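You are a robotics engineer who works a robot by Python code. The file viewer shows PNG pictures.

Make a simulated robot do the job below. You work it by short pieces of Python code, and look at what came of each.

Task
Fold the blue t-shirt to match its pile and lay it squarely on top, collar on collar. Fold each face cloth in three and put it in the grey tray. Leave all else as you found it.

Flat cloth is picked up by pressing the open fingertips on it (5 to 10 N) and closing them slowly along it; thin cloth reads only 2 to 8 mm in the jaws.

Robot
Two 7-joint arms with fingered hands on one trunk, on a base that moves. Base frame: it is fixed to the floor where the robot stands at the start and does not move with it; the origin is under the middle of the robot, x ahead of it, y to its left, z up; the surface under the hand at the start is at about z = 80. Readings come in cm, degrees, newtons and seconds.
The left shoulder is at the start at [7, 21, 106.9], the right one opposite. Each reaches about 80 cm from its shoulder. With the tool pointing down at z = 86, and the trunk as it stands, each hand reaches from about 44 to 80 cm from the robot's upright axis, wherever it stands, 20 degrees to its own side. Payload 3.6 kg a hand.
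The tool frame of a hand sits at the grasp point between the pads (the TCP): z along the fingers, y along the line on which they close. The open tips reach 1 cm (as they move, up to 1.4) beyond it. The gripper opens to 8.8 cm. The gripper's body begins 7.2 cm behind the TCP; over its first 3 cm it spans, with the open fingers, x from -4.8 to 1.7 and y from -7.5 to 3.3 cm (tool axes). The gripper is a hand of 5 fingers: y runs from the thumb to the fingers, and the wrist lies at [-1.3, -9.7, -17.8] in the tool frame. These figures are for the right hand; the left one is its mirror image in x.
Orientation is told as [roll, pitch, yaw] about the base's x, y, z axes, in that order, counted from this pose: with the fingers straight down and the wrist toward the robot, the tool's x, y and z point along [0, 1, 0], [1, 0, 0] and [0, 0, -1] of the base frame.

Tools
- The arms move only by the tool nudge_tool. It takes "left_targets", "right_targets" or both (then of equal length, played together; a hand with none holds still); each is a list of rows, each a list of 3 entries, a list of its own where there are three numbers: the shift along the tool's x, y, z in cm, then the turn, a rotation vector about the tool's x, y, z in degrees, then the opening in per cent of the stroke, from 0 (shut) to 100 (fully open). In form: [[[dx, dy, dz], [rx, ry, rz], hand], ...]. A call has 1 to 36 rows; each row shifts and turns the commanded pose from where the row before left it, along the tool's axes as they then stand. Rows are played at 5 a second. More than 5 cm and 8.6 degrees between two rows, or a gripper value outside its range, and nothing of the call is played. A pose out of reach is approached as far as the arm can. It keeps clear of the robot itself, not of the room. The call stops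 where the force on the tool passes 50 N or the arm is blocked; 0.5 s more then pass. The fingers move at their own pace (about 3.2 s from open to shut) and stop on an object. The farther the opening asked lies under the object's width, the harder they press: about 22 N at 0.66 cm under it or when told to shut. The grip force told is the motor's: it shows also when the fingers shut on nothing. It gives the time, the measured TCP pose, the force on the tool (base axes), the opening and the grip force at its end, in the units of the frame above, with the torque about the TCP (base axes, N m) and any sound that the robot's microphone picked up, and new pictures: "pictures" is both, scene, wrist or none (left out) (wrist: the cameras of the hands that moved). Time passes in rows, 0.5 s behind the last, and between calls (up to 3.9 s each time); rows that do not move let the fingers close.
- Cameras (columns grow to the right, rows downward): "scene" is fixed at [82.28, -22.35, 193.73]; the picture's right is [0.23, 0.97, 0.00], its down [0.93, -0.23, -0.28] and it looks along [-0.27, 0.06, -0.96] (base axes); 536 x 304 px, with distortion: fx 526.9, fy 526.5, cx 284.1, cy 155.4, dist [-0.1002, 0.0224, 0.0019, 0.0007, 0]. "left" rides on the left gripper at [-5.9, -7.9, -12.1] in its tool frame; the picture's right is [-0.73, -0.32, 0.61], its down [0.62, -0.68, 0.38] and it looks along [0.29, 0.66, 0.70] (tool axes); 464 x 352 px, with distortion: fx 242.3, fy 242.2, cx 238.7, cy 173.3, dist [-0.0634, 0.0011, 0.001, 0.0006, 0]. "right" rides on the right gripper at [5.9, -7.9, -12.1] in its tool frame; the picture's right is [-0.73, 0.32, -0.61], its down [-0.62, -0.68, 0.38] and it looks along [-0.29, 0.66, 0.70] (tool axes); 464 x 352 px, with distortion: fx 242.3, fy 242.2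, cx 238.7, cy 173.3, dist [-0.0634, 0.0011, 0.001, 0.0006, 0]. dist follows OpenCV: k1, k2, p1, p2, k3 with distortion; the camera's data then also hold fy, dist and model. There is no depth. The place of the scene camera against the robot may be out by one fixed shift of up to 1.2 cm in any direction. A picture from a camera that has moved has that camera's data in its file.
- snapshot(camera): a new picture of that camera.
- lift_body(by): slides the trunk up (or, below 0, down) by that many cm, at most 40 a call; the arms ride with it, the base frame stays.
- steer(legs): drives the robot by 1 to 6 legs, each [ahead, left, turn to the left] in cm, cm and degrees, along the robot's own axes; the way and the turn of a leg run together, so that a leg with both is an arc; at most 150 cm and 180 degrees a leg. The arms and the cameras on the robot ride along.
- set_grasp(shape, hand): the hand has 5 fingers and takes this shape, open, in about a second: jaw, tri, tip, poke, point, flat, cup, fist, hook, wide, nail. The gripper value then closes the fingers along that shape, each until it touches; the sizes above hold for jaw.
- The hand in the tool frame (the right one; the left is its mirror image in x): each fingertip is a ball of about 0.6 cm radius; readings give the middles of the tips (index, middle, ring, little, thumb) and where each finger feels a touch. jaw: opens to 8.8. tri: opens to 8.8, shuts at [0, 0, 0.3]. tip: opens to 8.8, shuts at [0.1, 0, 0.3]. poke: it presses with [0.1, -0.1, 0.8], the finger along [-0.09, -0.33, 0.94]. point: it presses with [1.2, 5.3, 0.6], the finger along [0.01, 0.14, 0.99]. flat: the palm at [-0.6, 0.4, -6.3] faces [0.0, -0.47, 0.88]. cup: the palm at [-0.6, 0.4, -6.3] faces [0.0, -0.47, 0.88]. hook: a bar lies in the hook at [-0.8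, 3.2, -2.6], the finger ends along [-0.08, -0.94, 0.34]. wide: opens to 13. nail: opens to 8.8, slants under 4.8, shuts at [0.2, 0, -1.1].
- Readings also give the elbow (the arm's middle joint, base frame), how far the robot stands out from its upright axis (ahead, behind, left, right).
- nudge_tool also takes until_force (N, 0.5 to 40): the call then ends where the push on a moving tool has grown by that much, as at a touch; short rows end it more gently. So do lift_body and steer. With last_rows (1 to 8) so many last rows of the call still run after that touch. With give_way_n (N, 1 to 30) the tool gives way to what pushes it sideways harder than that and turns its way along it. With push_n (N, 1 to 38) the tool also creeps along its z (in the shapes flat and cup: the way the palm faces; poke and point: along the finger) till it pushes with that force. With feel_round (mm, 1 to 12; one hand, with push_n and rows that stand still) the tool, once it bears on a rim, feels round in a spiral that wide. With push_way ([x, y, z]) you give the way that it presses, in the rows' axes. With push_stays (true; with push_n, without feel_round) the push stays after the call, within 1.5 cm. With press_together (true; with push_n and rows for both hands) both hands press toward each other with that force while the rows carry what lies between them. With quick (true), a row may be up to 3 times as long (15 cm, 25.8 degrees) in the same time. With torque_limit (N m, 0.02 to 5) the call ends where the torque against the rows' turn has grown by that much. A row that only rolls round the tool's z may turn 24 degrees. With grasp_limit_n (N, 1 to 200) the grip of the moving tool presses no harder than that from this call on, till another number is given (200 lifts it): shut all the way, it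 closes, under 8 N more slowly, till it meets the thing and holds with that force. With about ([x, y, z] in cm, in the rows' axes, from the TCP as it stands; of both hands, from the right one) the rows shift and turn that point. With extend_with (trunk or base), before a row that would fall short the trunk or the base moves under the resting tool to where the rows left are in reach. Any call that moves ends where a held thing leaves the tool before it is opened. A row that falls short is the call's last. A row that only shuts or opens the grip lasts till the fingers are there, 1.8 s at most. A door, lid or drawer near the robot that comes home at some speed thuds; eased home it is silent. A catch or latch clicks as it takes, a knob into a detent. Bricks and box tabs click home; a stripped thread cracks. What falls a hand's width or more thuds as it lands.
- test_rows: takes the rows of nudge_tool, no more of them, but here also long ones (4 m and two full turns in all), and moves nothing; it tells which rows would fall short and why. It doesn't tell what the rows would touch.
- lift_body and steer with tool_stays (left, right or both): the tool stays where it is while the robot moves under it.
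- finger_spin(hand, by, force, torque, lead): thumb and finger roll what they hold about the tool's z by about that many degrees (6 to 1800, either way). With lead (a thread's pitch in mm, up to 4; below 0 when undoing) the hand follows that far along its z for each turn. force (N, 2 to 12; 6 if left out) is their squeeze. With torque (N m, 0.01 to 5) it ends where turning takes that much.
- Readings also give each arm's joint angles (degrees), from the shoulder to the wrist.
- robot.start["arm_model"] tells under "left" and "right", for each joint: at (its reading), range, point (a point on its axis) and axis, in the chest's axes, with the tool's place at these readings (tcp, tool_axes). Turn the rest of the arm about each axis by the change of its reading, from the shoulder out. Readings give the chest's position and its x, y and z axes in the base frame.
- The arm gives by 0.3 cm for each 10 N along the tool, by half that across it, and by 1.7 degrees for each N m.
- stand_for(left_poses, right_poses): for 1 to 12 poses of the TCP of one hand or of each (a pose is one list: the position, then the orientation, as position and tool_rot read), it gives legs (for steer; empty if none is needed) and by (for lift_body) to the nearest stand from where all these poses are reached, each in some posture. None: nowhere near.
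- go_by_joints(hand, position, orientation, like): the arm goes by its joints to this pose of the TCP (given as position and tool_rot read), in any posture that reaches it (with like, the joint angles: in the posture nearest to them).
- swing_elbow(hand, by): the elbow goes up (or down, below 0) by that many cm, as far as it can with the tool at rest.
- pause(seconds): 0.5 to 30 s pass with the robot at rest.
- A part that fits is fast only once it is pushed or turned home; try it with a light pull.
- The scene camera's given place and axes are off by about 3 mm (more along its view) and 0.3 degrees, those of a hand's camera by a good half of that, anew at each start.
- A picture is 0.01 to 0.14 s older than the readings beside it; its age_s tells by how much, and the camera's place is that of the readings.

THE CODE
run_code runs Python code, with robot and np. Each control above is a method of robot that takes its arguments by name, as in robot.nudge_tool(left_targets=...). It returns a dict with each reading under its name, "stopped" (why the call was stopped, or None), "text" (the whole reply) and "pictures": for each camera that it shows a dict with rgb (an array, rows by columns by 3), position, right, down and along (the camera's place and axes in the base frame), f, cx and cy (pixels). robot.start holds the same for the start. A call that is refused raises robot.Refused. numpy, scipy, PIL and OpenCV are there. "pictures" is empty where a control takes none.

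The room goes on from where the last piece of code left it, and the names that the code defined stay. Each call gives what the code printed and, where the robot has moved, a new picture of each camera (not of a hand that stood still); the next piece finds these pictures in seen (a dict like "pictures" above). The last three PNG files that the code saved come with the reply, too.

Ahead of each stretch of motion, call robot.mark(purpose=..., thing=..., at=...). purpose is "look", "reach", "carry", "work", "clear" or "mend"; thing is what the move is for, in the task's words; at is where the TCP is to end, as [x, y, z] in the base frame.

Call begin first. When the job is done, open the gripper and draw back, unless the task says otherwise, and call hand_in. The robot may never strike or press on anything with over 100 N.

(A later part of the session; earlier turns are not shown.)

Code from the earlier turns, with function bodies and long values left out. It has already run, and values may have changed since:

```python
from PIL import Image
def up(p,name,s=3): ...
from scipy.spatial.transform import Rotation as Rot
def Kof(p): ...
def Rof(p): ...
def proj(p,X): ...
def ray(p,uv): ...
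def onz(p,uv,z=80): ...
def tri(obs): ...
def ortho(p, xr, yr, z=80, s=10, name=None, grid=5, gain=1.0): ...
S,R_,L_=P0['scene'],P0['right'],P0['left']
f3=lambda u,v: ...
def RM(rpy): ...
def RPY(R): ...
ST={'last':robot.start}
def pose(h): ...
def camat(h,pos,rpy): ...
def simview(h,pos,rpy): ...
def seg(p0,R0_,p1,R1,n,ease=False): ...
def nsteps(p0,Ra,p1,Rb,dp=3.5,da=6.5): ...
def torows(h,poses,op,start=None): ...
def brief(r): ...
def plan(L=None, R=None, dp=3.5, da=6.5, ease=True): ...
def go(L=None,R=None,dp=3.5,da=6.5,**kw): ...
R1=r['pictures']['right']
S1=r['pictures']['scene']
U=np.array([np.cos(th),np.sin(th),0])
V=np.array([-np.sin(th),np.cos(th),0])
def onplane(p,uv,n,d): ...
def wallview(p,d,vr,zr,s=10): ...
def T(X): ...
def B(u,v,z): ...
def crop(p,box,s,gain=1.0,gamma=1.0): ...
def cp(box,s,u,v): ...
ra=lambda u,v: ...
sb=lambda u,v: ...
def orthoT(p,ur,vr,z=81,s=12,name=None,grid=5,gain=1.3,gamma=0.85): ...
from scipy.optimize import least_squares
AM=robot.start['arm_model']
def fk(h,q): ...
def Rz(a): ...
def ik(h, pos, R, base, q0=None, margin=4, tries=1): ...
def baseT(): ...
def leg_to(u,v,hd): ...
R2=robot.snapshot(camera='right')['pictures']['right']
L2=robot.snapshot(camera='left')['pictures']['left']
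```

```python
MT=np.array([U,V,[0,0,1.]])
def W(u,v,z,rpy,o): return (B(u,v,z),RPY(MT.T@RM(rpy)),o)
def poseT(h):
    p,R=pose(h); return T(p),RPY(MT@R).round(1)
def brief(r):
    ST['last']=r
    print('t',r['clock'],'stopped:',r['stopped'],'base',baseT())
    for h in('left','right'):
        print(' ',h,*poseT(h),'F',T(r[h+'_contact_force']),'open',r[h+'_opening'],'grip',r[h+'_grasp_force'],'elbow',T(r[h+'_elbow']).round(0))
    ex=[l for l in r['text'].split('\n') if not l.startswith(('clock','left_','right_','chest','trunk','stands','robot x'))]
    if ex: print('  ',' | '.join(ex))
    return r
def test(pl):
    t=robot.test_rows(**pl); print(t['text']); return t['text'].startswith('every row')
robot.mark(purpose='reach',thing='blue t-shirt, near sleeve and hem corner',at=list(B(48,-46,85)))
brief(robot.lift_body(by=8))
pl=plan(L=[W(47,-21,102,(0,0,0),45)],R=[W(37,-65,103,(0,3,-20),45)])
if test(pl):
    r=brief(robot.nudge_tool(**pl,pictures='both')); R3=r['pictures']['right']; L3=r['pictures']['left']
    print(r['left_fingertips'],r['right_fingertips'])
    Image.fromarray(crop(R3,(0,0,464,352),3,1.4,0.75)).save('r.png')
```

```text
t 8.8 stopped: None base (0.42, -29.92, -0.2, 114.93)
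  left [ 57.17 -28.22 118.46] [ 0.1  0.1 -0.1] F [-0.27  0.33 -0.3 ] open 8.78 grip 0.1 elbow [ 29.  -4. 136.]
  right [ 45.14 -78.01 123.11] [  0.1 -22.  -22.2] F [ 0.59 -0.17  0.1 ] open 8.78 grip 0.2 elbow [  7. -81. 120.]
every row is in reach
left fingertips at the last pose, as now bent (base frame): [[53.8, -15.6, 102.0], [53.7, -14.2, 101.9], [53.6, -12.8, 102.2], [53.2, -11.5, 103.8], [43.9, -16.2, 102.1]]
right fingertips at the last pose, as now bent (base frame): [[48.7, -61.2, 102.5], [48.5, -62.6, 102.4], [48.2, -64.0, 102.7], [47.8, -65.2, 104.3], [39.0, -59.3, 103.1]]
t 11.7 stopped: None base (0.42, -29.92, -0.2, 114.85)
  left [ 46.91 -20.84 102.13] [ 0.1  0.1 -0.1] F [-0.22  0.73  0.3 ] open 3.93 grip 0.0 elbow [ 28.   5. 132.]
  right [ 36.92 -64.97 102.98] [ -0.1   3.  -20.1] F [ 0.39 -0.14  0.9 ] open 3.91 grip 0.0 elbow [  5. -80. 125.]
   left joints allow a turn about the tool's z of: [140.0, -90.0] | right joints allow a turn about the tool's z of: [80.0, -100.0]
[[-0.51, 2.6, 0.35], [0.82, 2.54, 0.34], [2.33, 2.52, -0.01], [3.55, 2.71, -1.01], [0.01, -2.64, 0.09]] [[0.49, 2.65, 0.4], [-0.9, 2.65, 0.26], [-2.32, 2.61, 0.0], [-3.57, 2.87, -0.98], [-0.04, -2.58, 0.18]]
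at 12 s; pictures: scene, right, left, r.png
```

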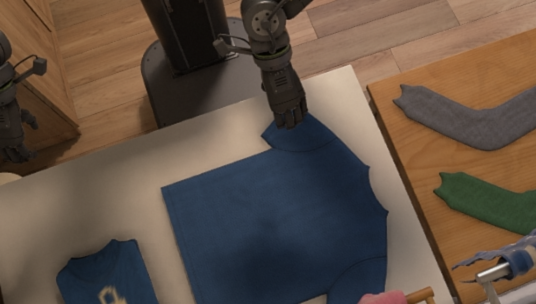

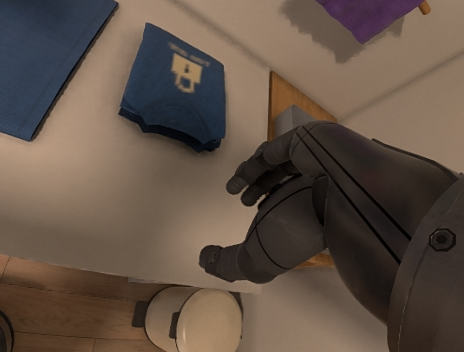

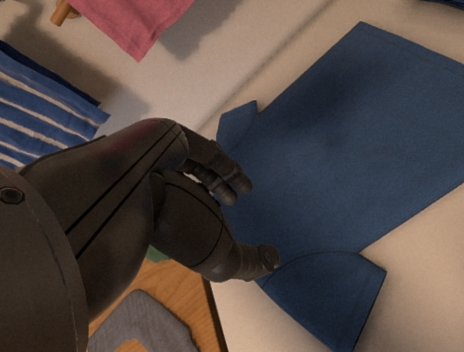

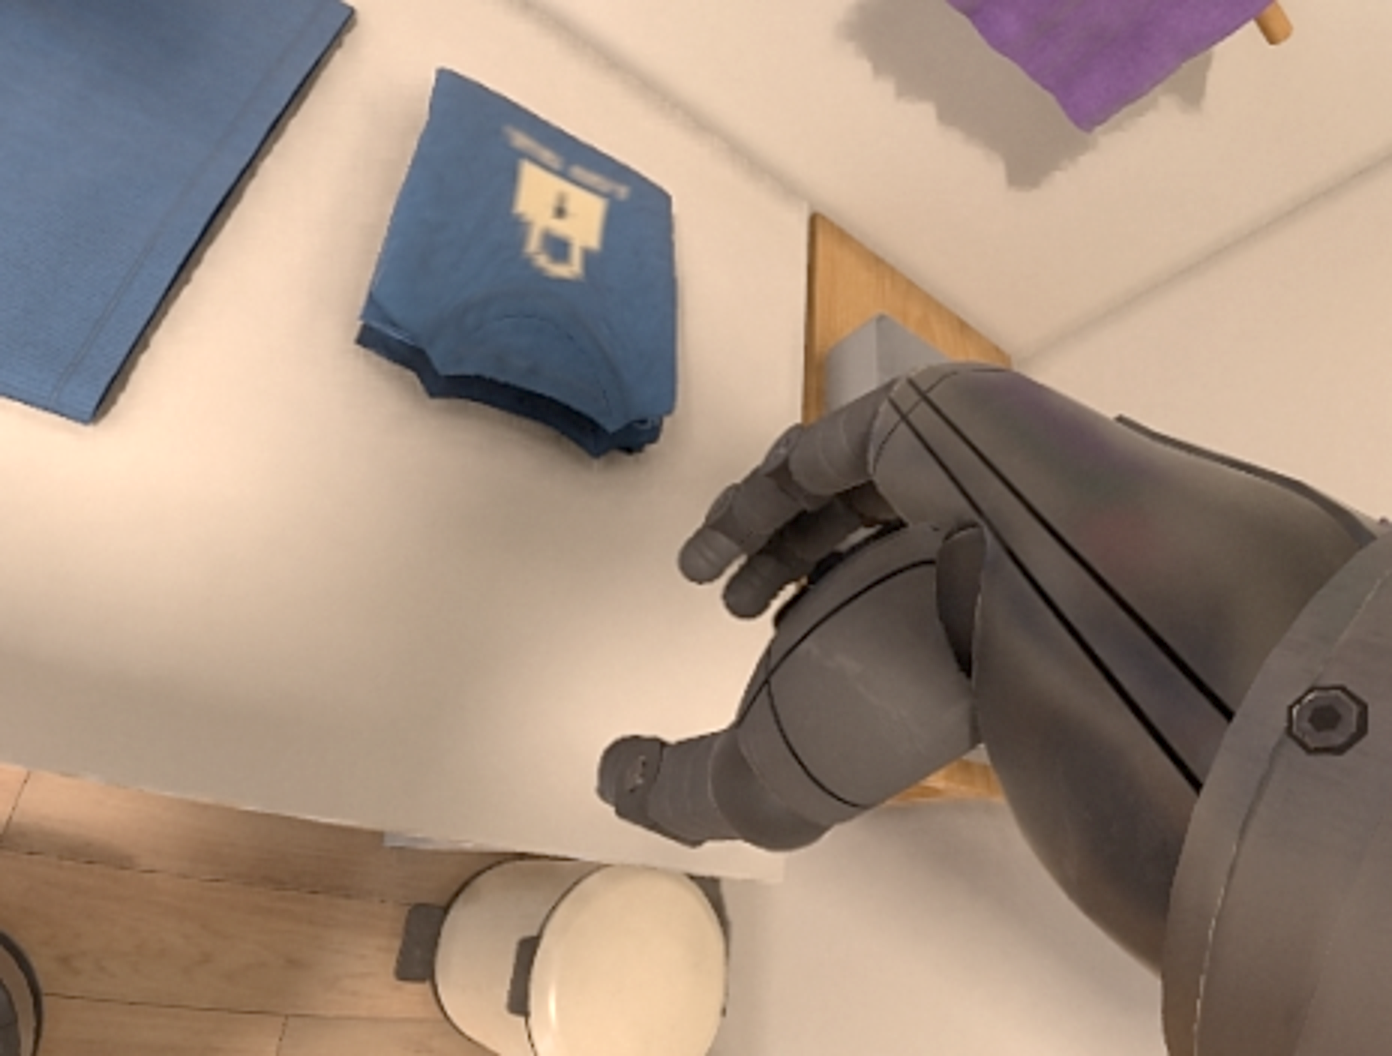

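```python
orthoT(R3,(0,70),(-135,-30),z=0,s=12,name='a.png',gain=1.5,gamma=0.7)
print('leg foot',T(onz(R3,[f3(385,845)],0)),'pedal',T(onz(R3,[f3(397,975),f3(410,905)],2)))
print('table corner',T(onz(R3,[f3(780,882)],81)))
print('tray rim far-left',[ (T(a),b) for a,b in [tri([(R1,f3(668,576)),(R2,f3(488,571)),(R3,f3(882,315))])]])
print('shelf corner',[ (T(a),b) for a,b in [tri([(R1,f3(590,490)),(R2,f3(440,470)),(R3,f3(817,213))])]])
print('tray rim near-right',[ (T(a),b) for a,b in [tri([(R1,f3(897,884)),(R2,f3(762,1035))])]])
print('purple lr',[ (T(a),b) for a,b in [tri([(R1,f3(783,427)),(R2,f3(650,380)),(R3,f3(1085,131))])]])
print('purple ll',[ (T(a),b) for a,b in [tri([(R1,f3(611,333)),(R2,f3(358,214)),(R_,f3(1311,354))])]])
print('green lr',[ (T(a),b) for a,b in [tri([(R1,f3(556,293)),(R2,f3(264,148)),(R_,f3(1275,291))])]])
print('green ll',[ (T(a),b) for a,b in [tri([(R1,f3(254,91)),(L2,f3(853,65))])]])
print('pink lr',[ (T(a),b) for a,b in [tri([(R1,f3(164,50)),(L2,f3(791,151))])]])
print('rail r',[ (T(a),b) for a,b in [tri([(R1,f3(890,355)),(R2,f3(792,286)),(R3,f3(1280,36))])]])
Image.fromarray(np.hstack([orthoT(R2,(35,95),(-125,-80),z=87,s=14),orthoT(R1,(35,95),(-125,-80),z=87,s=14)])).save('b.png')
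Image.fromarray(crop(R3,(0,0,240,170),6,1.6,0.75)).save('c.png')
```

```text
leg foot [[ 36.41 -83.34   0.  ]] pedal [[ 20.73 -88.57   2.  ]
 [ 29.28 -88.17   2.  ]]
table corner [[ 34.07 -86.43  81.  ]]
tray rim far-left [(array([ 76.63, -90.73,  86.03]), [0.07, 0.02, 0.07])]
shelf corner [(array([ 94.21, -89.  ,  79.81]), [0.03, 0.03, 0.04])]
tray rim near-right [(array([  44.76, -111.39,   85.64]), [0.02, 0.02])]
purple lr [(array([ 84.55, -93.95, 103.73]), [0.03, 0.03, 0.05])]
purple ll [(array([ 83.28, -71.01, 102.82]), [0.09, 0.03, 0.07])]
green lr [(array([ 83.67, -65.2 , 103.06]), [0.06, 0.07, 0.01])]
green ll [(array([ 82.19, -42.27, 104.53]), [0.05, 0.05])]
pink lr [(array([ 81.22, -37.75, 104.2 ]), [0.06, 0.06])]
rail r [(array([ 85.66, -97.92, 116.19]), [0.07, 0.08, 0.09])]
at 12 s; pictures: a.png, b.png, c.png
```

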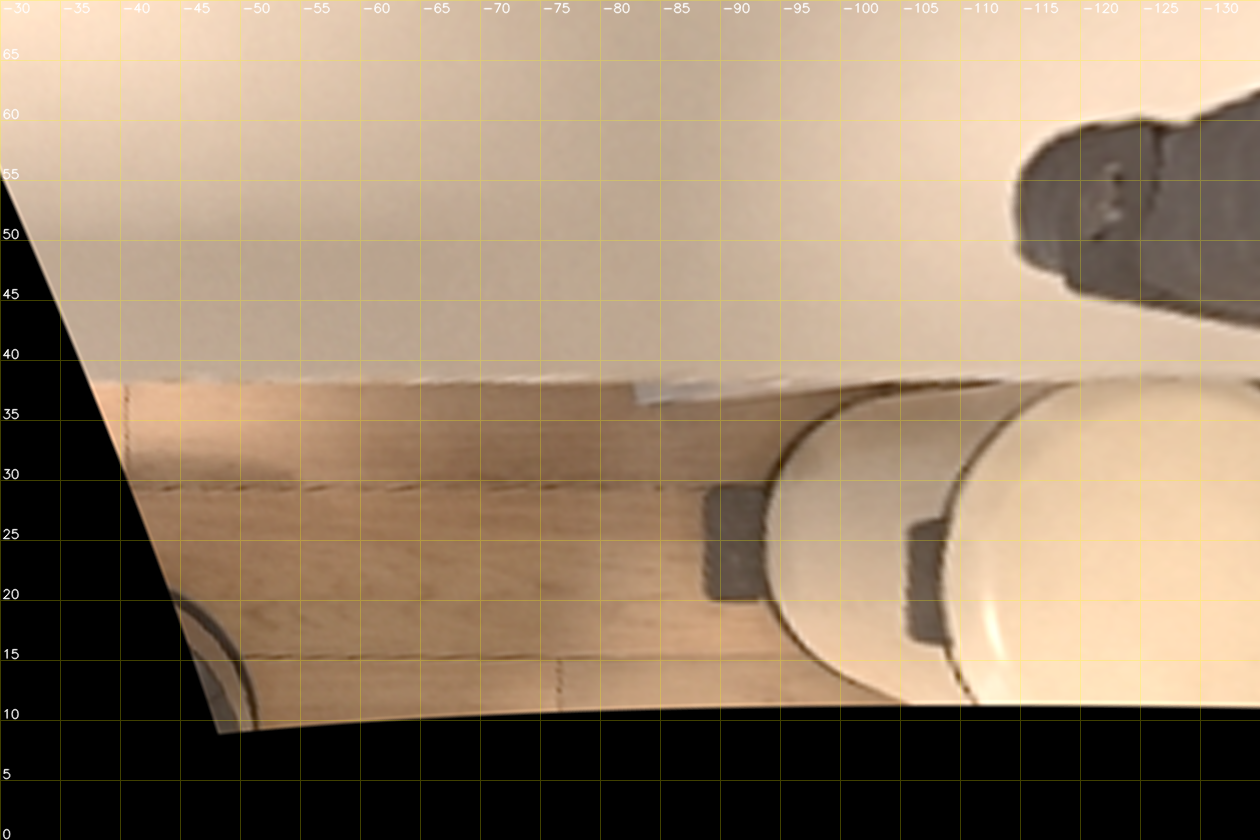

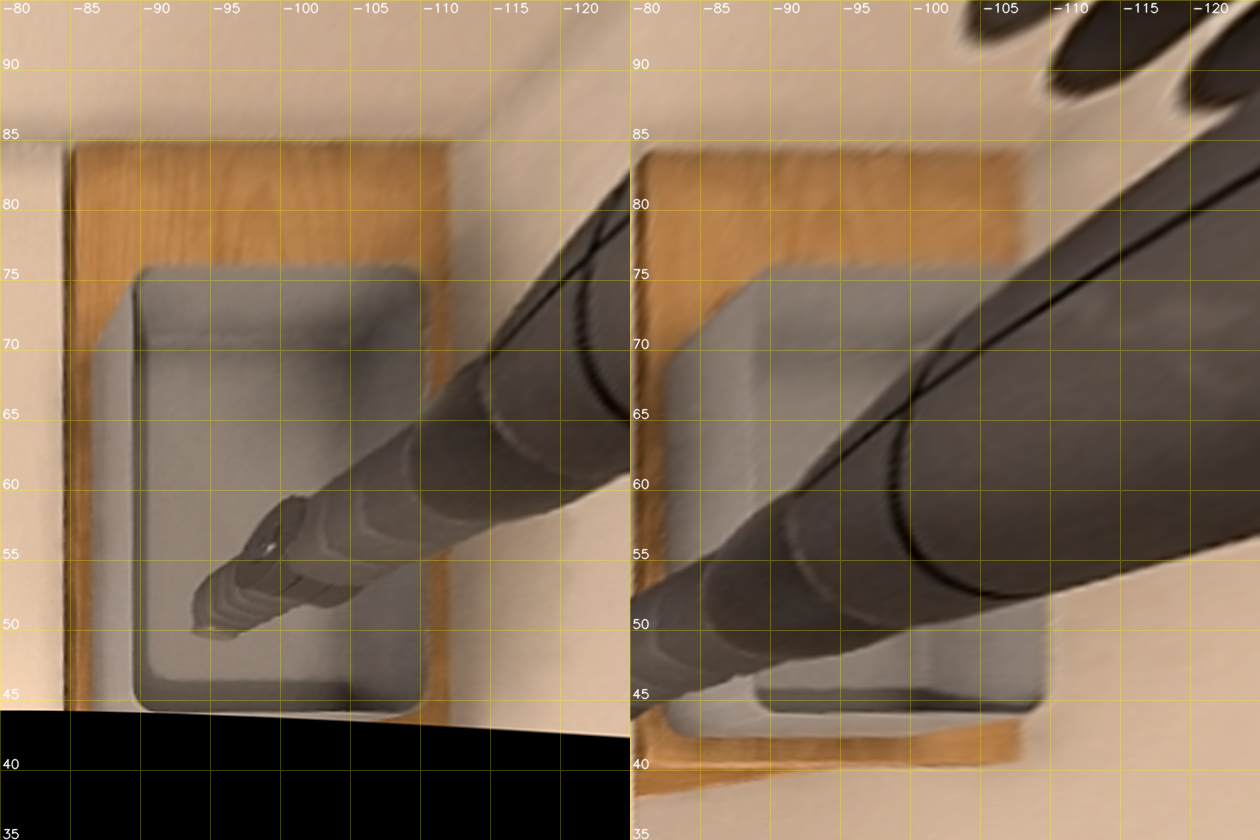

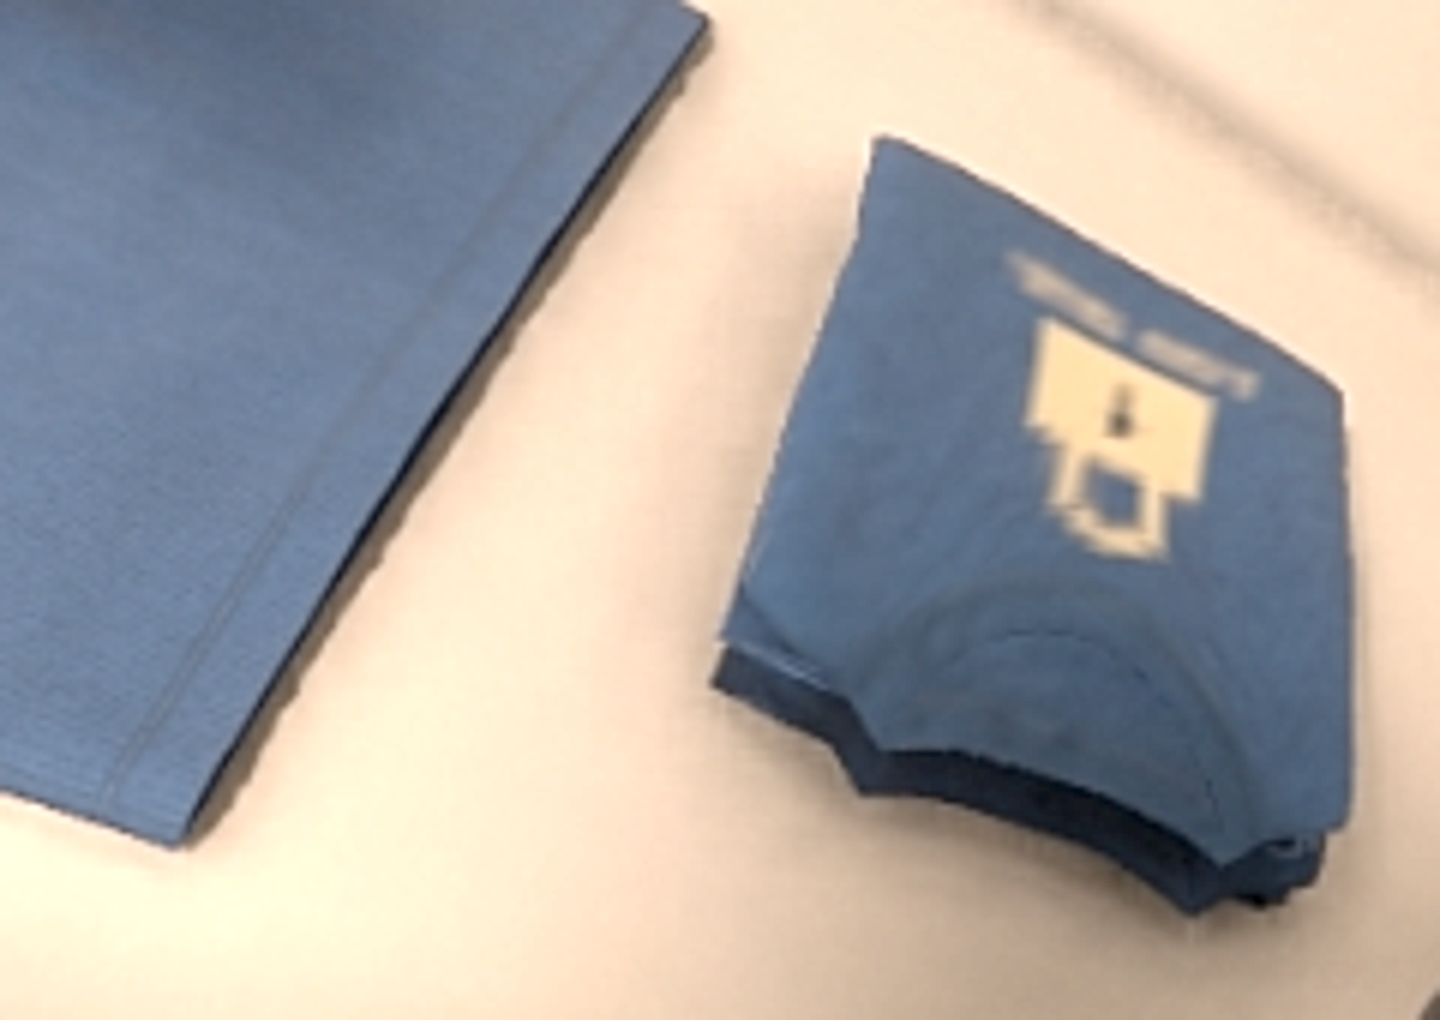

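```python
robot.mark(purpose='reach',thing='blue t-shirt, near sleeve and hem corner',at=list(B(48,-45.5,82)))
pl=plan(L=[W(41.6,-16.5,84.2,(0,-3,0),45)],R=[W(48.0,-45.5,84.2,(0,-3,0),45)])
if test(pl):
    r=brief(robot.nudge_tool(**pl))
    r=go(L=[W(41.6,-16.5,81.0,(0,-3,0),45)],R=[W(48.0,-45.5,81.0,(0,-3,0),45)],dp=0.3,until_force=3,pictures='both')
    print(r['text'])
    def both(r,name='h.png',s=3,box=(120,130,350,352),gain=1.7,gamma=0.75):
        P=r['pictures'] if 'pictures' in r else r
        Image.fromarray(np.hstack([crop(P[h],box,s,gain,gamma) for h in('left','right') if h in P])).save(name)
    both(r)
```

```text
right hand would fall short: row 9 (row 9: joint 1, 2 at its end (1 is at the shoulder); short by 0.6 cm and 0.0 degrees; another posture of the arm reaches the last pose; with extend_with the robot looks for a place from which the rows are in reach)
left fingertips at the last pose, as now bent (base frame): [[45.8, -12.1, 84.0], [45.6, -10.7, 84.1], [45.5, -9.3, 84.3], [45.4, -8.0, 85.3], [40.6, -12.2, 83.9]]
right fingertips at the last pose, as now bent (base frame): [[55.3, -39.1, 84.0], [55.5, -40.5, 84.1], [55.6, -41.9, 84.4], [55.9, -43.2, 85.4], [50.2, -40.2, 83.9]]
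at 12 s; pictures: scene
```

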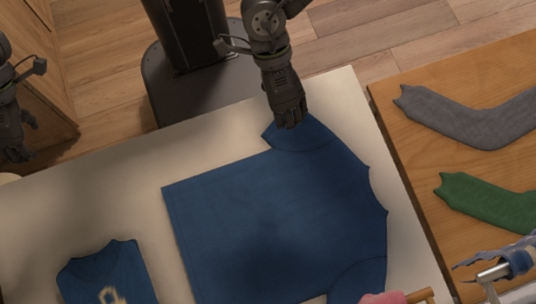

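```python
print(ST['last']['right_joint angles'],ST['last']['left_joint angles'],baseT())
np.random.seed(0)
for k in range(12):
    q0=np.random.uniform(*np.array(AM['right']['range']).T)
    e,q,el=ik('right',(48,-45.5,84.2),RM((0,-3,0)),baseT(),q0=q0)
    if e<.1: print(q,el)
print(ik('right',(48,-45.5,84.2),RM((0,-3,0)),baseT()))
for mid in [W(46,-58,98,(0,0,-10),45),W(47,-50,100,(0,0,0),45),W(42,-62,88,(0,0,-10),45)]:
    test(plan(R=[mid,W(48.0,-45.5,84.2,(0,-3,0),45)]))
```

```text
[29.6, 111.3, -22.1, 142.3, 76.0, -66.8, 70.7] [134.2, 32.3, -127.7, 127.0, 73.3, -59.6, 97.2] (0.42, -29.92, -0.2, 114.85)
[  87.   49. -114.  124.   30.  -66.   95.] [ 29. -72. 113.]
[  61.   52.  -84.  124. -153.   75. -102.] [ 26. -73. 105.]
[ 53.  51. -75. 124.  25. -77.  73.] [ 25. -73. 103.]
[  53.   51.  -75.  124. -155.   77. -107.] [ 25. -73. 103.]
[  53.   51.  -75.  124. -155.   77. -107.] [ 25. -73. 103.]
[ 53.  51. -75. 124.  25. -77.  73.] [ 25. -73. 103.]
(np.float64(0.0), array([ 53.,  51., -75., 124.,  25., -77.,  73.]), array([ 25., -73., 103.]))
right hand would fall short: row 10 (row 10: joint 1, 2 at its end (1 is at the shoulder); short by 0.6 cm and 0.0 degrees; another posture of the arm reaches the last pose; with extend_with the robot looks for a place from which the rows are in reach)
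right fingertips at the last pose, as now bent (base frame): [[55.3, -39.1, 84.0], [55.4, -40.5, 84.1], [55.6, -41.9, 84.4], [55.9, -43.2, 85.4], [50.2, -40.2, 83.9]]
right hand would fall short: row 11 (row 11: joint 1, 2 at its end (1 is at the shoulder); short by 0.7 cm and 0.0 degrees; another posture of the arm reaches the last pose; with extend_with the robot looks for a place from which the rows are in reach)
right fingertips at the last pose, as now bent (base frame): [[55.3, -39.1, 84.0], [55.4, -40.5, 84.1], [55.6, -41.9, 84.4], [55.9, -43.2, 85.4], [50.2, -40.2, 83.9]]
every row is in reach
right fingertips at the last pose, as now bent (base frame): [[55.3, -39.1, 84.0], [55.4, -40.5, 84.1], [55.6, -41.9, 84.4], [55.9, -43.2, 85.4], [50.2, -40.2, 83.9]]
at 12 s; pictures: scene
```

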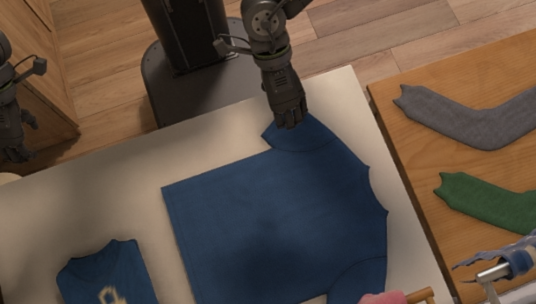

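```python
def both(r,name='h.png',s=3,box=(120,130,350,352),gain=1.7,gamma=0.75):
    P=r['pictures'] if 'pictures' in r else r
    Image.fromarray(np.hstack([crop(P[h],box,s,gain,gamma) for h in('left','right') if h in P])).save(name)
e,q,el=ik('right',(48,-46,91),RM((0,-3,0)),baseT(),q0=[80,58,-95,125,45,-70,80]); print(e,q,el)
qa=np.array(ST['last']['right_joint angles']); b=baseT()
for t in np.linspace(0,1,6): print((fk('right',qa+(q-qa)*t)[0]+[b[0],b[1],b[3]]).round(1))
w=W(48,-46,91,(0,-3,0),45)
r=brief(robot.go_by_joints(hand='right',position=list(w[0]),orientation=list(w[1]),like=list(q))); print(r['right_joint angles'])
pl=plan(L=[W(41.6,-16.5,84.2,(0,-3,0),45)],R=[W(48.0,-45.5,84.2,(0,-3,0),45)])
if test(pl):
    r=brief(robot.nudge_tool(**pl))
    r=go(L=[W(41.6,-16.5,81.0,(0,-3,0),45)],R=[W(48.0,-45.5,81.0,(0,-3,0),45)],dp=0.3,until_force=3,pictures='both')
    print(r['text']); both(r)
```

```text
0.0 [ 82.  55. -95. 129.  39. -75.  82.] [ 27. -74. 112.]
[ 36.7 -64.6 103.2]
[ 38.9 -63.6  99.8]
[ 41.5 -60.3  96.5]
[ 44.1 -55.5  93.9]
[ 46.2 -50.3  92.2]
[ 48.  -45.7  91.2]
t 14.4 stopped: None base (0.42, -29.92, -0.2, 114.8)
  left [ 46.86 -20.82 102.15] [ 0.   0.1 -0.1] F [-0.15  0.42 -0.4 ] open 3.93 grip 0.0 elbow [ 28.   5. 133.]
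  right [ 47.95 -45.93  91.02] [-0.1 -2.9 -0.2] F [ 0.39 -0.14  0.1 ] open 3.91 grip 0.1 elbow [ 27. -74. 113.]
[85.4, 54.3, -98.4, 129.6, 39.8, -75.4, 84.3]
every row is in reach
left fingertips at the last pose, as now bent (base frame): [[45.9, -12.1, 83.9], [45.7, -10.7, 84.0], [45.5, -9.3, 84.3], [45.4, -8.0, 85.3], [40.6, -12.2, 83.9]]
right fingertips at the last pose, as now bent (base frame): [[55.3, -39.2, 83.9], [55.5, -40.6, 84.0], [55.6, -42.0, 84.3], [55.9, -43.3, 85.3], [50.2, -40.3, 83.8]]
t 16.2 stopped: None base (0.42, -29.92, -0.2, 114.87)
  left [ 41.63 -16.51  84.21] [ 0.1 -3.1 -0.2] F [ 0.4  -0.04 -0.1 ] open 3.95 grip 0.1 elbow [ 32.   9. 118.]
  right [ 48.04 -45.56  84.14] [-0.  -2.8  0.2] F [0.02 0.2  0.5 ] open 3.91 grip 0.0 elbow [ 28. -73. 109.]
   left joints allow a turn about the tool's z of: [60.0, -60.0] | right joints allow a turn about the tool's z of: [100.0, -50.0]
t 19.1 stopped: stopped in row 11 (left hand): the force on the tool changed by as much as was asked; the commanded pose now lies on the row's line, as far along as the tool got base (0.42, -29.92, -0.2, 114.98)
  left [ 41.6  -16.5   81.31] [ 0.1 -2.8  0.3] F [0.41 0.06 0.6 ] open 3.93 grip 0.0 elbow [ 32.   9. 115.]
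  right [ 48.03 -45.44  81.27] [ 0.3 -3.4  0.2] F [ 0.3  -0.03  0.4 ] open 3.91 grip 0.0 elbow [ 28. -73. 108.]
   left joints allow a turn about the tool's z of: [60.0, -60.0] | right joints allow a turn about the tool's z of: [90.0, -60.0] | stopped in row 11 (left hand): the force on the tool changed by as much as was asked; the commanded pose now lies on the row's line, as far along as the tool got
clock: 19.1
left_position: [43.16, -11.84, 81.31]
left_tool_rot: [0.1, -2.8, 6.6]
left_contact_force: [0.4, 0.1, 0.6]
left_torque: [-0.01, 0.05, 0.0]
left_opening: 3.93
left_grasp_force: 0.0
left_shape: jaw
left_fingertips: [[-0.51, 2.6, 0.35], [0.82, 2.54, 0.34], [2.33, 2.52, -0.01], [3.55, 2.71, -1.01], [0.01, -2.64, 0.09]]
left_joint angles: [95.1, 39.4, -134.3, 132.9, 20.7, -72.4, 118.6]
left_elbow: [31.3, 12.3, 115.2]
right_position: [52.73, -39.89, 81.27]
right_tool_rot: [0.3, -3.4, 6.5]
right_contact_force: [0.3, 0.0, 0.4]
right_torque: [-0.02, 0.04, -0.01]
right_opening: 3.91
right_grasp_force: 0.0
right_shape: jaw
right_fingertips: [[0.49, 2.65, 0.4], [-0.9, 2.65, 0.26], [-2.32, 2.61, 0.0], [-3.57, 2.87, -0.98], [-0.04, -2.58, 0.18]]
right_joint angles: [72.5, 50.4, -103.2, 121.5, 23.1, -68.3, 90.1]
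right_elbow: [35.6, -69.5, 107.8]
left joints allow a turn about the tool's z of: [60.0, -60.0]
right joints allow a turn about the tool's z of: [90.0, -60.0]
trunk travel left (down, up): [-68.6, 25.4]
robot x, y, heading: [3.7, -29.69, 6.1]
stands out: [53.0, 27.0, 46.0, 50.0]
chest position: [3.89, -29.8, 114.98]
chest axes: [[0.9942, 0.1078, -0.0026], [-0.1078, 0.9942, 0.0002], [0.0026, 0.0001, 1.0]]
stopped in row 11 (left hand): the force on the tool changed by as much as was asked; the commanded pose now lies on the row's line, as far along as the tool got
at 19 s; pictures: scene, right, left, h.png
```

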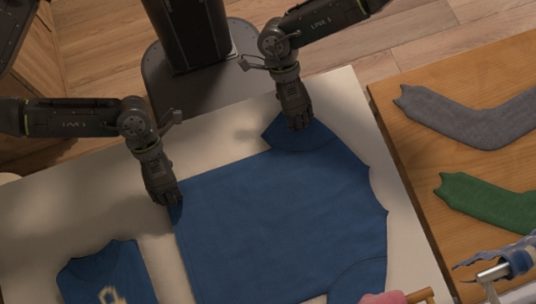

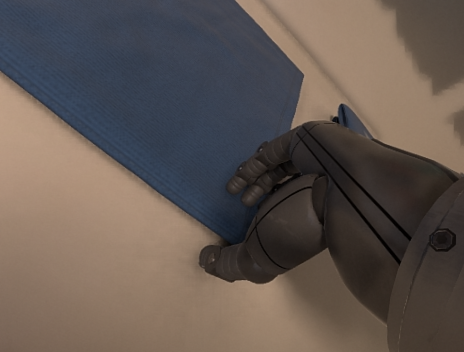

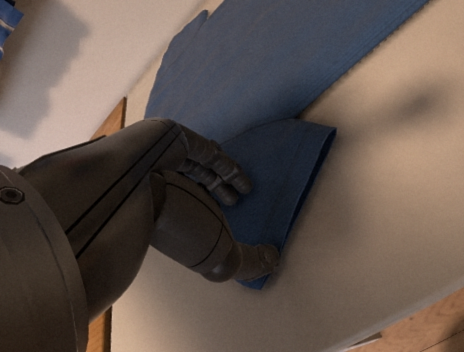

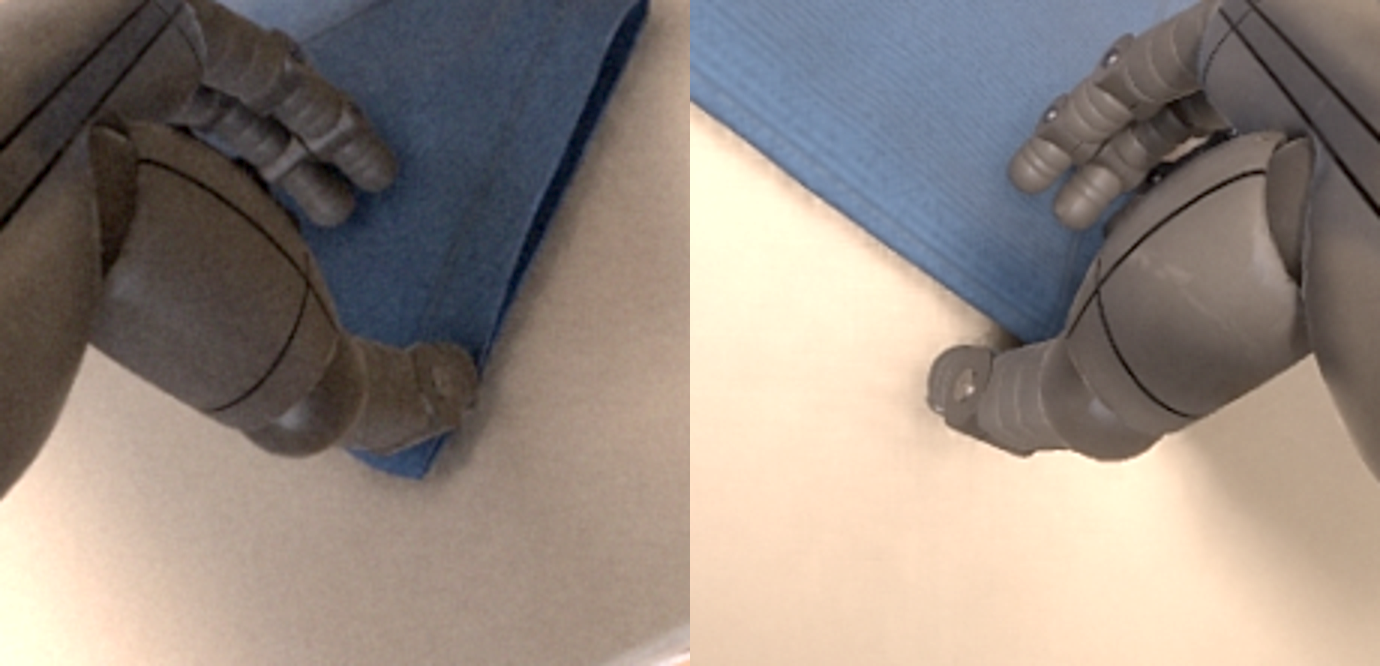

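```python
def pinch(hands,o0,shift,push=7,pre=4,step=4.0,post=3,**kw):
    # shift: {hand: table-axes vector travelled while closing}
    n=int(np.ceil(o0/step)); args={}
    for h in hands:
        p,R=pose(h); d=R.T@(MT.T@np.array(shift[h],float))/n
        rows=[[[0,0,0],[0,0,0],o0]]*pre+[[[float(x) for x in d],[0,0,0],max(0.,o0*(1-(i+1)/n))] for i in range(n)]+[[[0,0,0],[0,0,0],0]]*post
        args[h+'_targets']=rows
    return brief(robot.nudge_tool(**args,push_n=push,pictures='both',**kw))
robot.mark(purpose='reach',thing='blue t-shirt, near sleeve and hem corner',at=list(B(49.8,-45.5,81.2)))
r=pinch(['left','right'],45,{'left':(1.7,0,0),'right':(1.7,0,0)})
print(r['text']); both(r)
```

```text
t 23.5 stopped: None base (0.43, -29.92, -0.2, 114.98)
  left [ 43.29 -16.61  81.  ] [-0.3 -3.2  0.3] F [-0.32 -1.07  6.1 ] open 0.67 grip 22.4 elbow [ 33.   9. 115.]
  right [ 49.73 -45.45  81.01] [ 0.3 -3.6  0.2] F [-0.21 -0.08  6.8 ] open 0.29 grip 21.2 elbow [ 28. -72. 108.]
   left joints allow a turn about the tool's z of: [60.0, -60.0] | right joints allow a turn about the tool's z of: [100.0, -50.0]
clock: 23.5
left_position: [44.85, -11.76, 81.0]
left_tool_rot: [-0.3, -3.2, 6.6]
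left_contact_force: [-0.2, -1.1, 6.1]
left_mean force: [-1.34, -0.74, 7.58]
left_torque: [-0.09, -0.06, -0.08]
left_opening: 0.67
left_grasp_force: 22.4
left_shape: jaw
left_fingertips: [[-0.29, 1.12, 0.3], [0.86, 0.79, 0.23], [2.27, 0.58, -0.01], [3.47, 0.77, -0.95], [0.09, -0.07, 0.03]]
left_joint angles: [94.6, 39.3, -133.3, 129.4, 21.1, -69.5, 117.1]
left_elbow: [31.4, 12.2, 115.0]
right_position: [54.42, -39.72, 81.01]
right_tool_rot: [0.3, -3.6, 6.5]
right_contact_force: [-0.2, -0.1, 6.8]
right_mean force: [-0.49, 0.41, 7.17]
right_torque: [-0.05, -0.09, -0.07]
right_opening: 0.29
right_grasp_force: 21.2
right_shape: jaw
right_fingertips: [[1.12, 0.3, 0.2], [-0.88, 0.69, 0.18], [-2.32, 0.29, 0.0], [-3.6, 0.46, -1.03], [0.0, -0.23, -0.01]]
right_joint angles: [72.4, 49.0, -102.4, 117.5, 24.3, -66.1, 88.5]
right_elbow: [36.0, -68.9, 107.7]
left joints allow a turn about the tool's z of: [60.0, -60.0]
right joints allow a turn about the tool's z of: [100.0, -50.0]
trunk travel left (down, up): [-68.6, 25.4]
robot x, y, heading: [3.71, -29.69, 6.1]
stands out: [54.0, 27.0, 46.0, 49.0]
chest position: [3.75, -29.84, 114.98]
chest axes: [[0.9942, 0.1076, -0.0012], [-0.1076, 0.9942, 0.0004], [0.0013, -0.0003, 1.0]]
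at 24 s; pictures: scene, right, left, h.png
```

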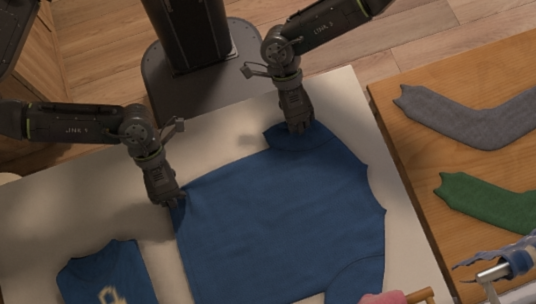

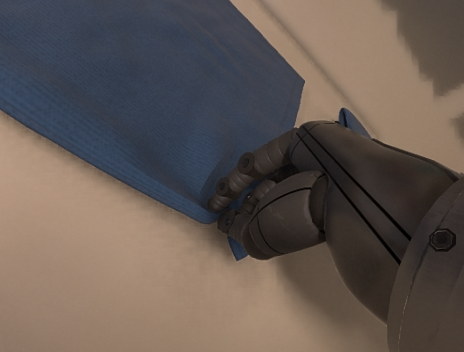

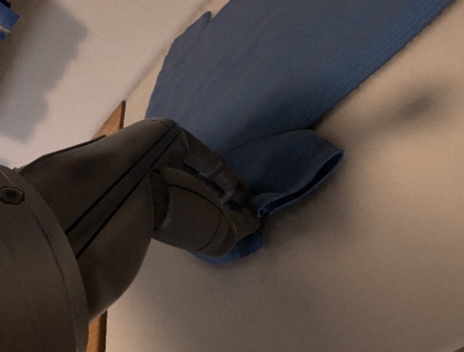

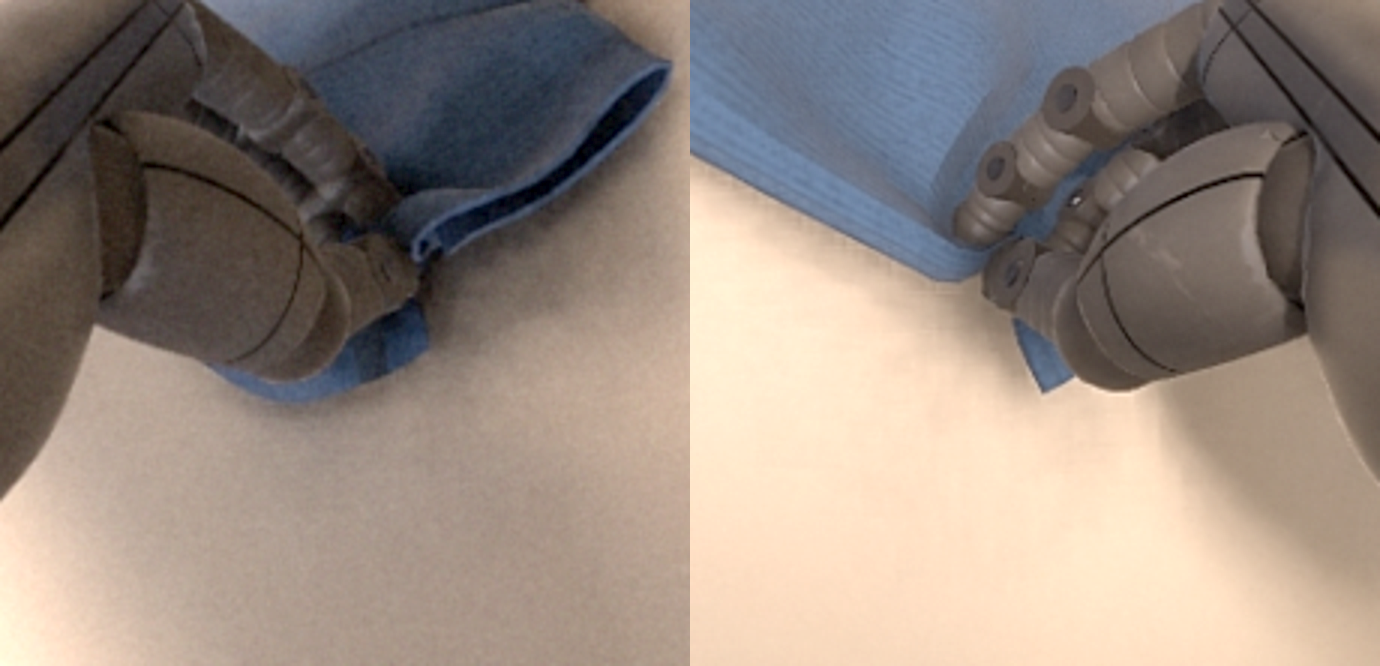

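```python
def path(L=None,R=None,**kw):
    # explicit lists of (u,v,z,rpy,opening), one per row
    a={}
    for h,w in(('left',L),('right',R)):
        if w: a[h+'_targets']=torows(h,[(B(*x[:3]),MT.T@RM(x[3])) for x in w],[x[4] for x in w])
    return a
def arc(u0,u1,v0,v1,z0,z1,hh,p0,p1,n,o=0):
    out=[]
    for i in range(1,n+1):
        t=i/n; a=np.pi*t; s=(1-np.cos(a))/2
        out.append((u0+(u1-u0)*s,v0+(v1-v0)*s,z0+(z1-z0)*s+hh*np.sin(a),(0,p0+(p1-p0)*t,0),o))
    return out
AL=arc(43.3,64.0,-16.6,-16.6,81.0,83.0,8.8,-3,20,16); AR=arc(49.7,58.4,-45.45,-45.6,81.0,83.0,3.8,-3,20,16)
test(path(AL,AR))
robot.mark(purpose='work',thing='blue t-shirt, fold the near side in',at=list(B(64,-16.6,83)))
r=brief(robot.nudge_tool(**path(AL[:8],AR[:8]),pictures='both'))
both(r); orthoT(r['pictures']['scene'],(30,88),(-80,5),z=81.4,s=15,name='o.png')
```

```text
every row is in reach
left fingertips at the last pose, as now bent (base frame): [[66.4, -9.6, 82.0], [66.0, -8.5, 82.2], [65.7, -7.1, 82.5], [66.1, -5.9, 83.3], [65.4, -9.4, 82.7]]
right fingertips at the last pose, as now bent (base frame): [[63.5, -38.5, 82.2], [63.8, -39.9, 82.1], [63.4, -41.2, 82.7], [64.1, -42.5, 83.5], [63.0, -39.2, 82.7]]
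t 27.2 stopped: None base (0.42, -29.92, -0.2, 114.9)
  left [ 53.74 -16.58  90.44] [0.2 8.7 0. ] F [ 0.31  0.07 -0.3 ] open 0.65 grip 21.9 elbow [ 33.   7. 122.]
  right [ 54.09 -45.56  85.49] [-0.   8.9 -0.2] F [-0.23  0.63  0.4 ] open 0.15 grip 22.0 elbow [ 31. -70. 111.]
   left joints allow a turn about the tool's z of: [110.0, -80.0] | right joints allow a turn about the tool's z of: [90.0, -110.0]
at 27 s; pictures: scene, right, left, h.png, o.png
```

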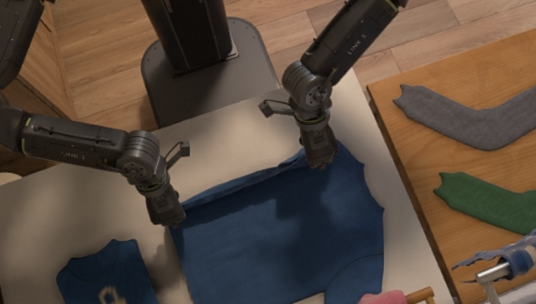

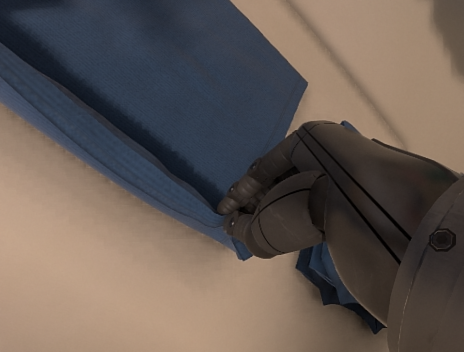

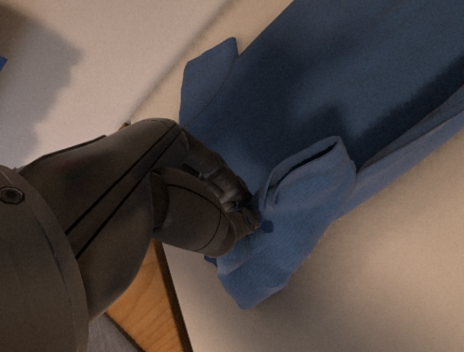

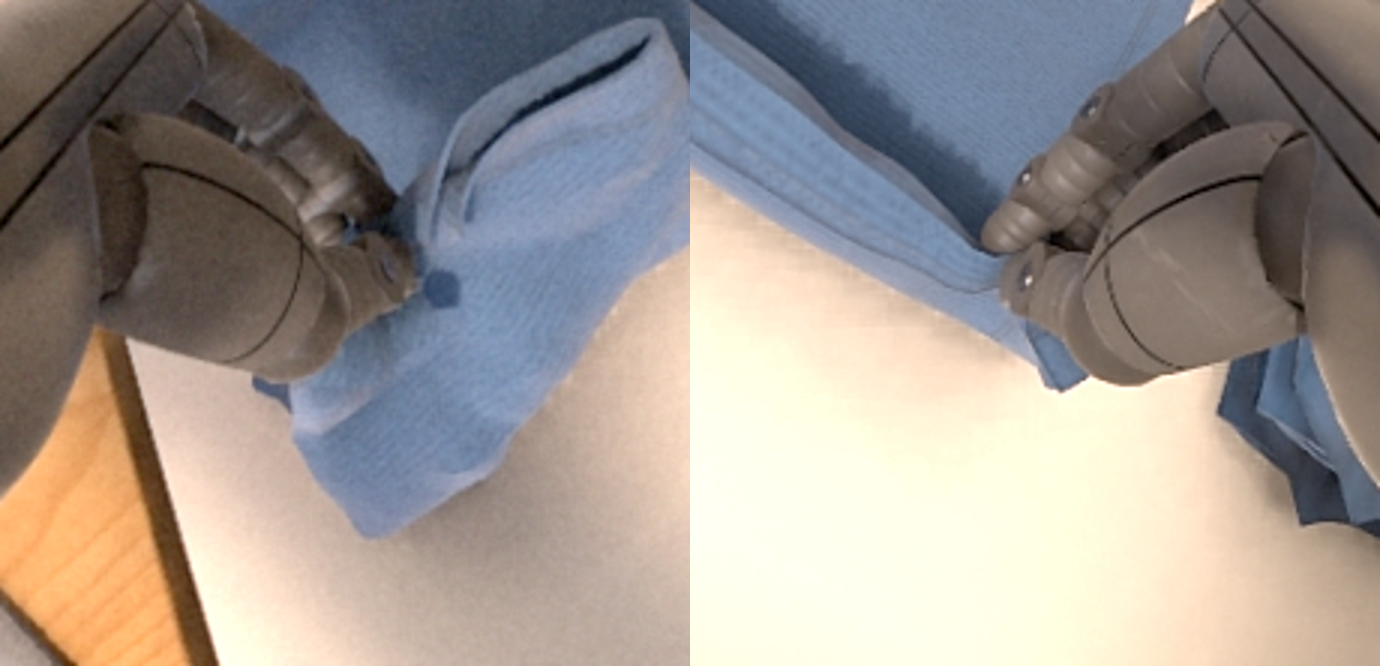

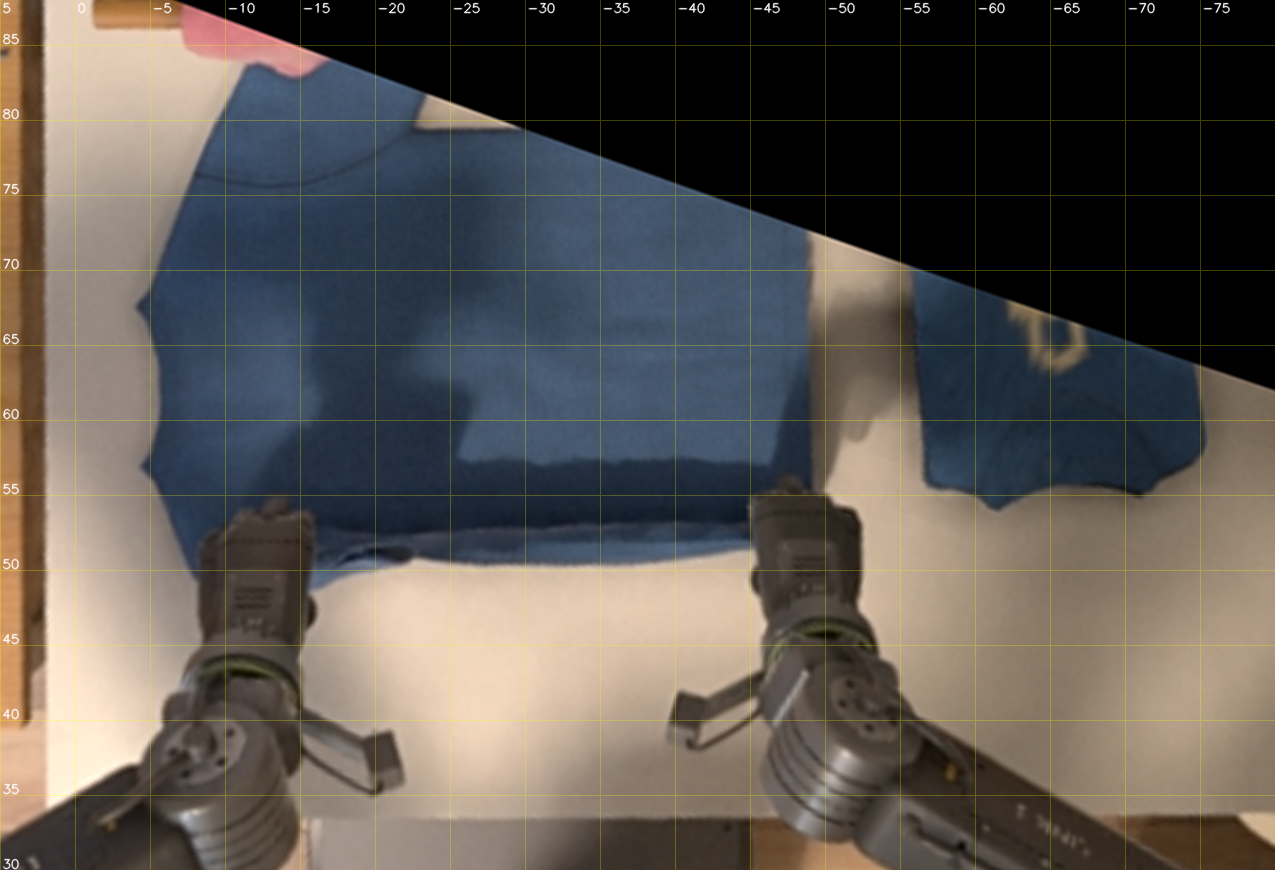

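```python
r=brief(robot.nudge_tool(**path(AL[8:],AR[8:]),pictures='both'))
both(r); orthoT(r['pictures']['scene'],(30,88),(-80,5),z=81.4,s=15,name='o.png')
Image.fromarray(np.hstack([orthoT(r['pictures'][h],(42,94),(-55,0),z=81.4,s=12) for h in('left','right')])).save('p.png')
```

```text
t 30.1 stopped: None base (0.42, -29.92, -0.2, 115.0)
  left [ 64.02 -16.62  82.91] [-0.1 19.9 -0.1] F [0.32 0.17 0.2 ] open 0.65 grip 22.1 elbow [ 37.  -1. 114.]
  right [ 58.44 -45.6   83.04] [-0.2 19.8 -0.1] F [-0.12  0.72  0.8 ] open 0.15 grip 21.9 elbow [ 34. -66. 110.]
   left joints allow a turn about the tool's z of: [50.0, -50.0] | right joints allow a turn about the tool's z of: [70.0, -80.0]
at 30 s; pictures: scene, right, left, h.png, o.png, p.png
```

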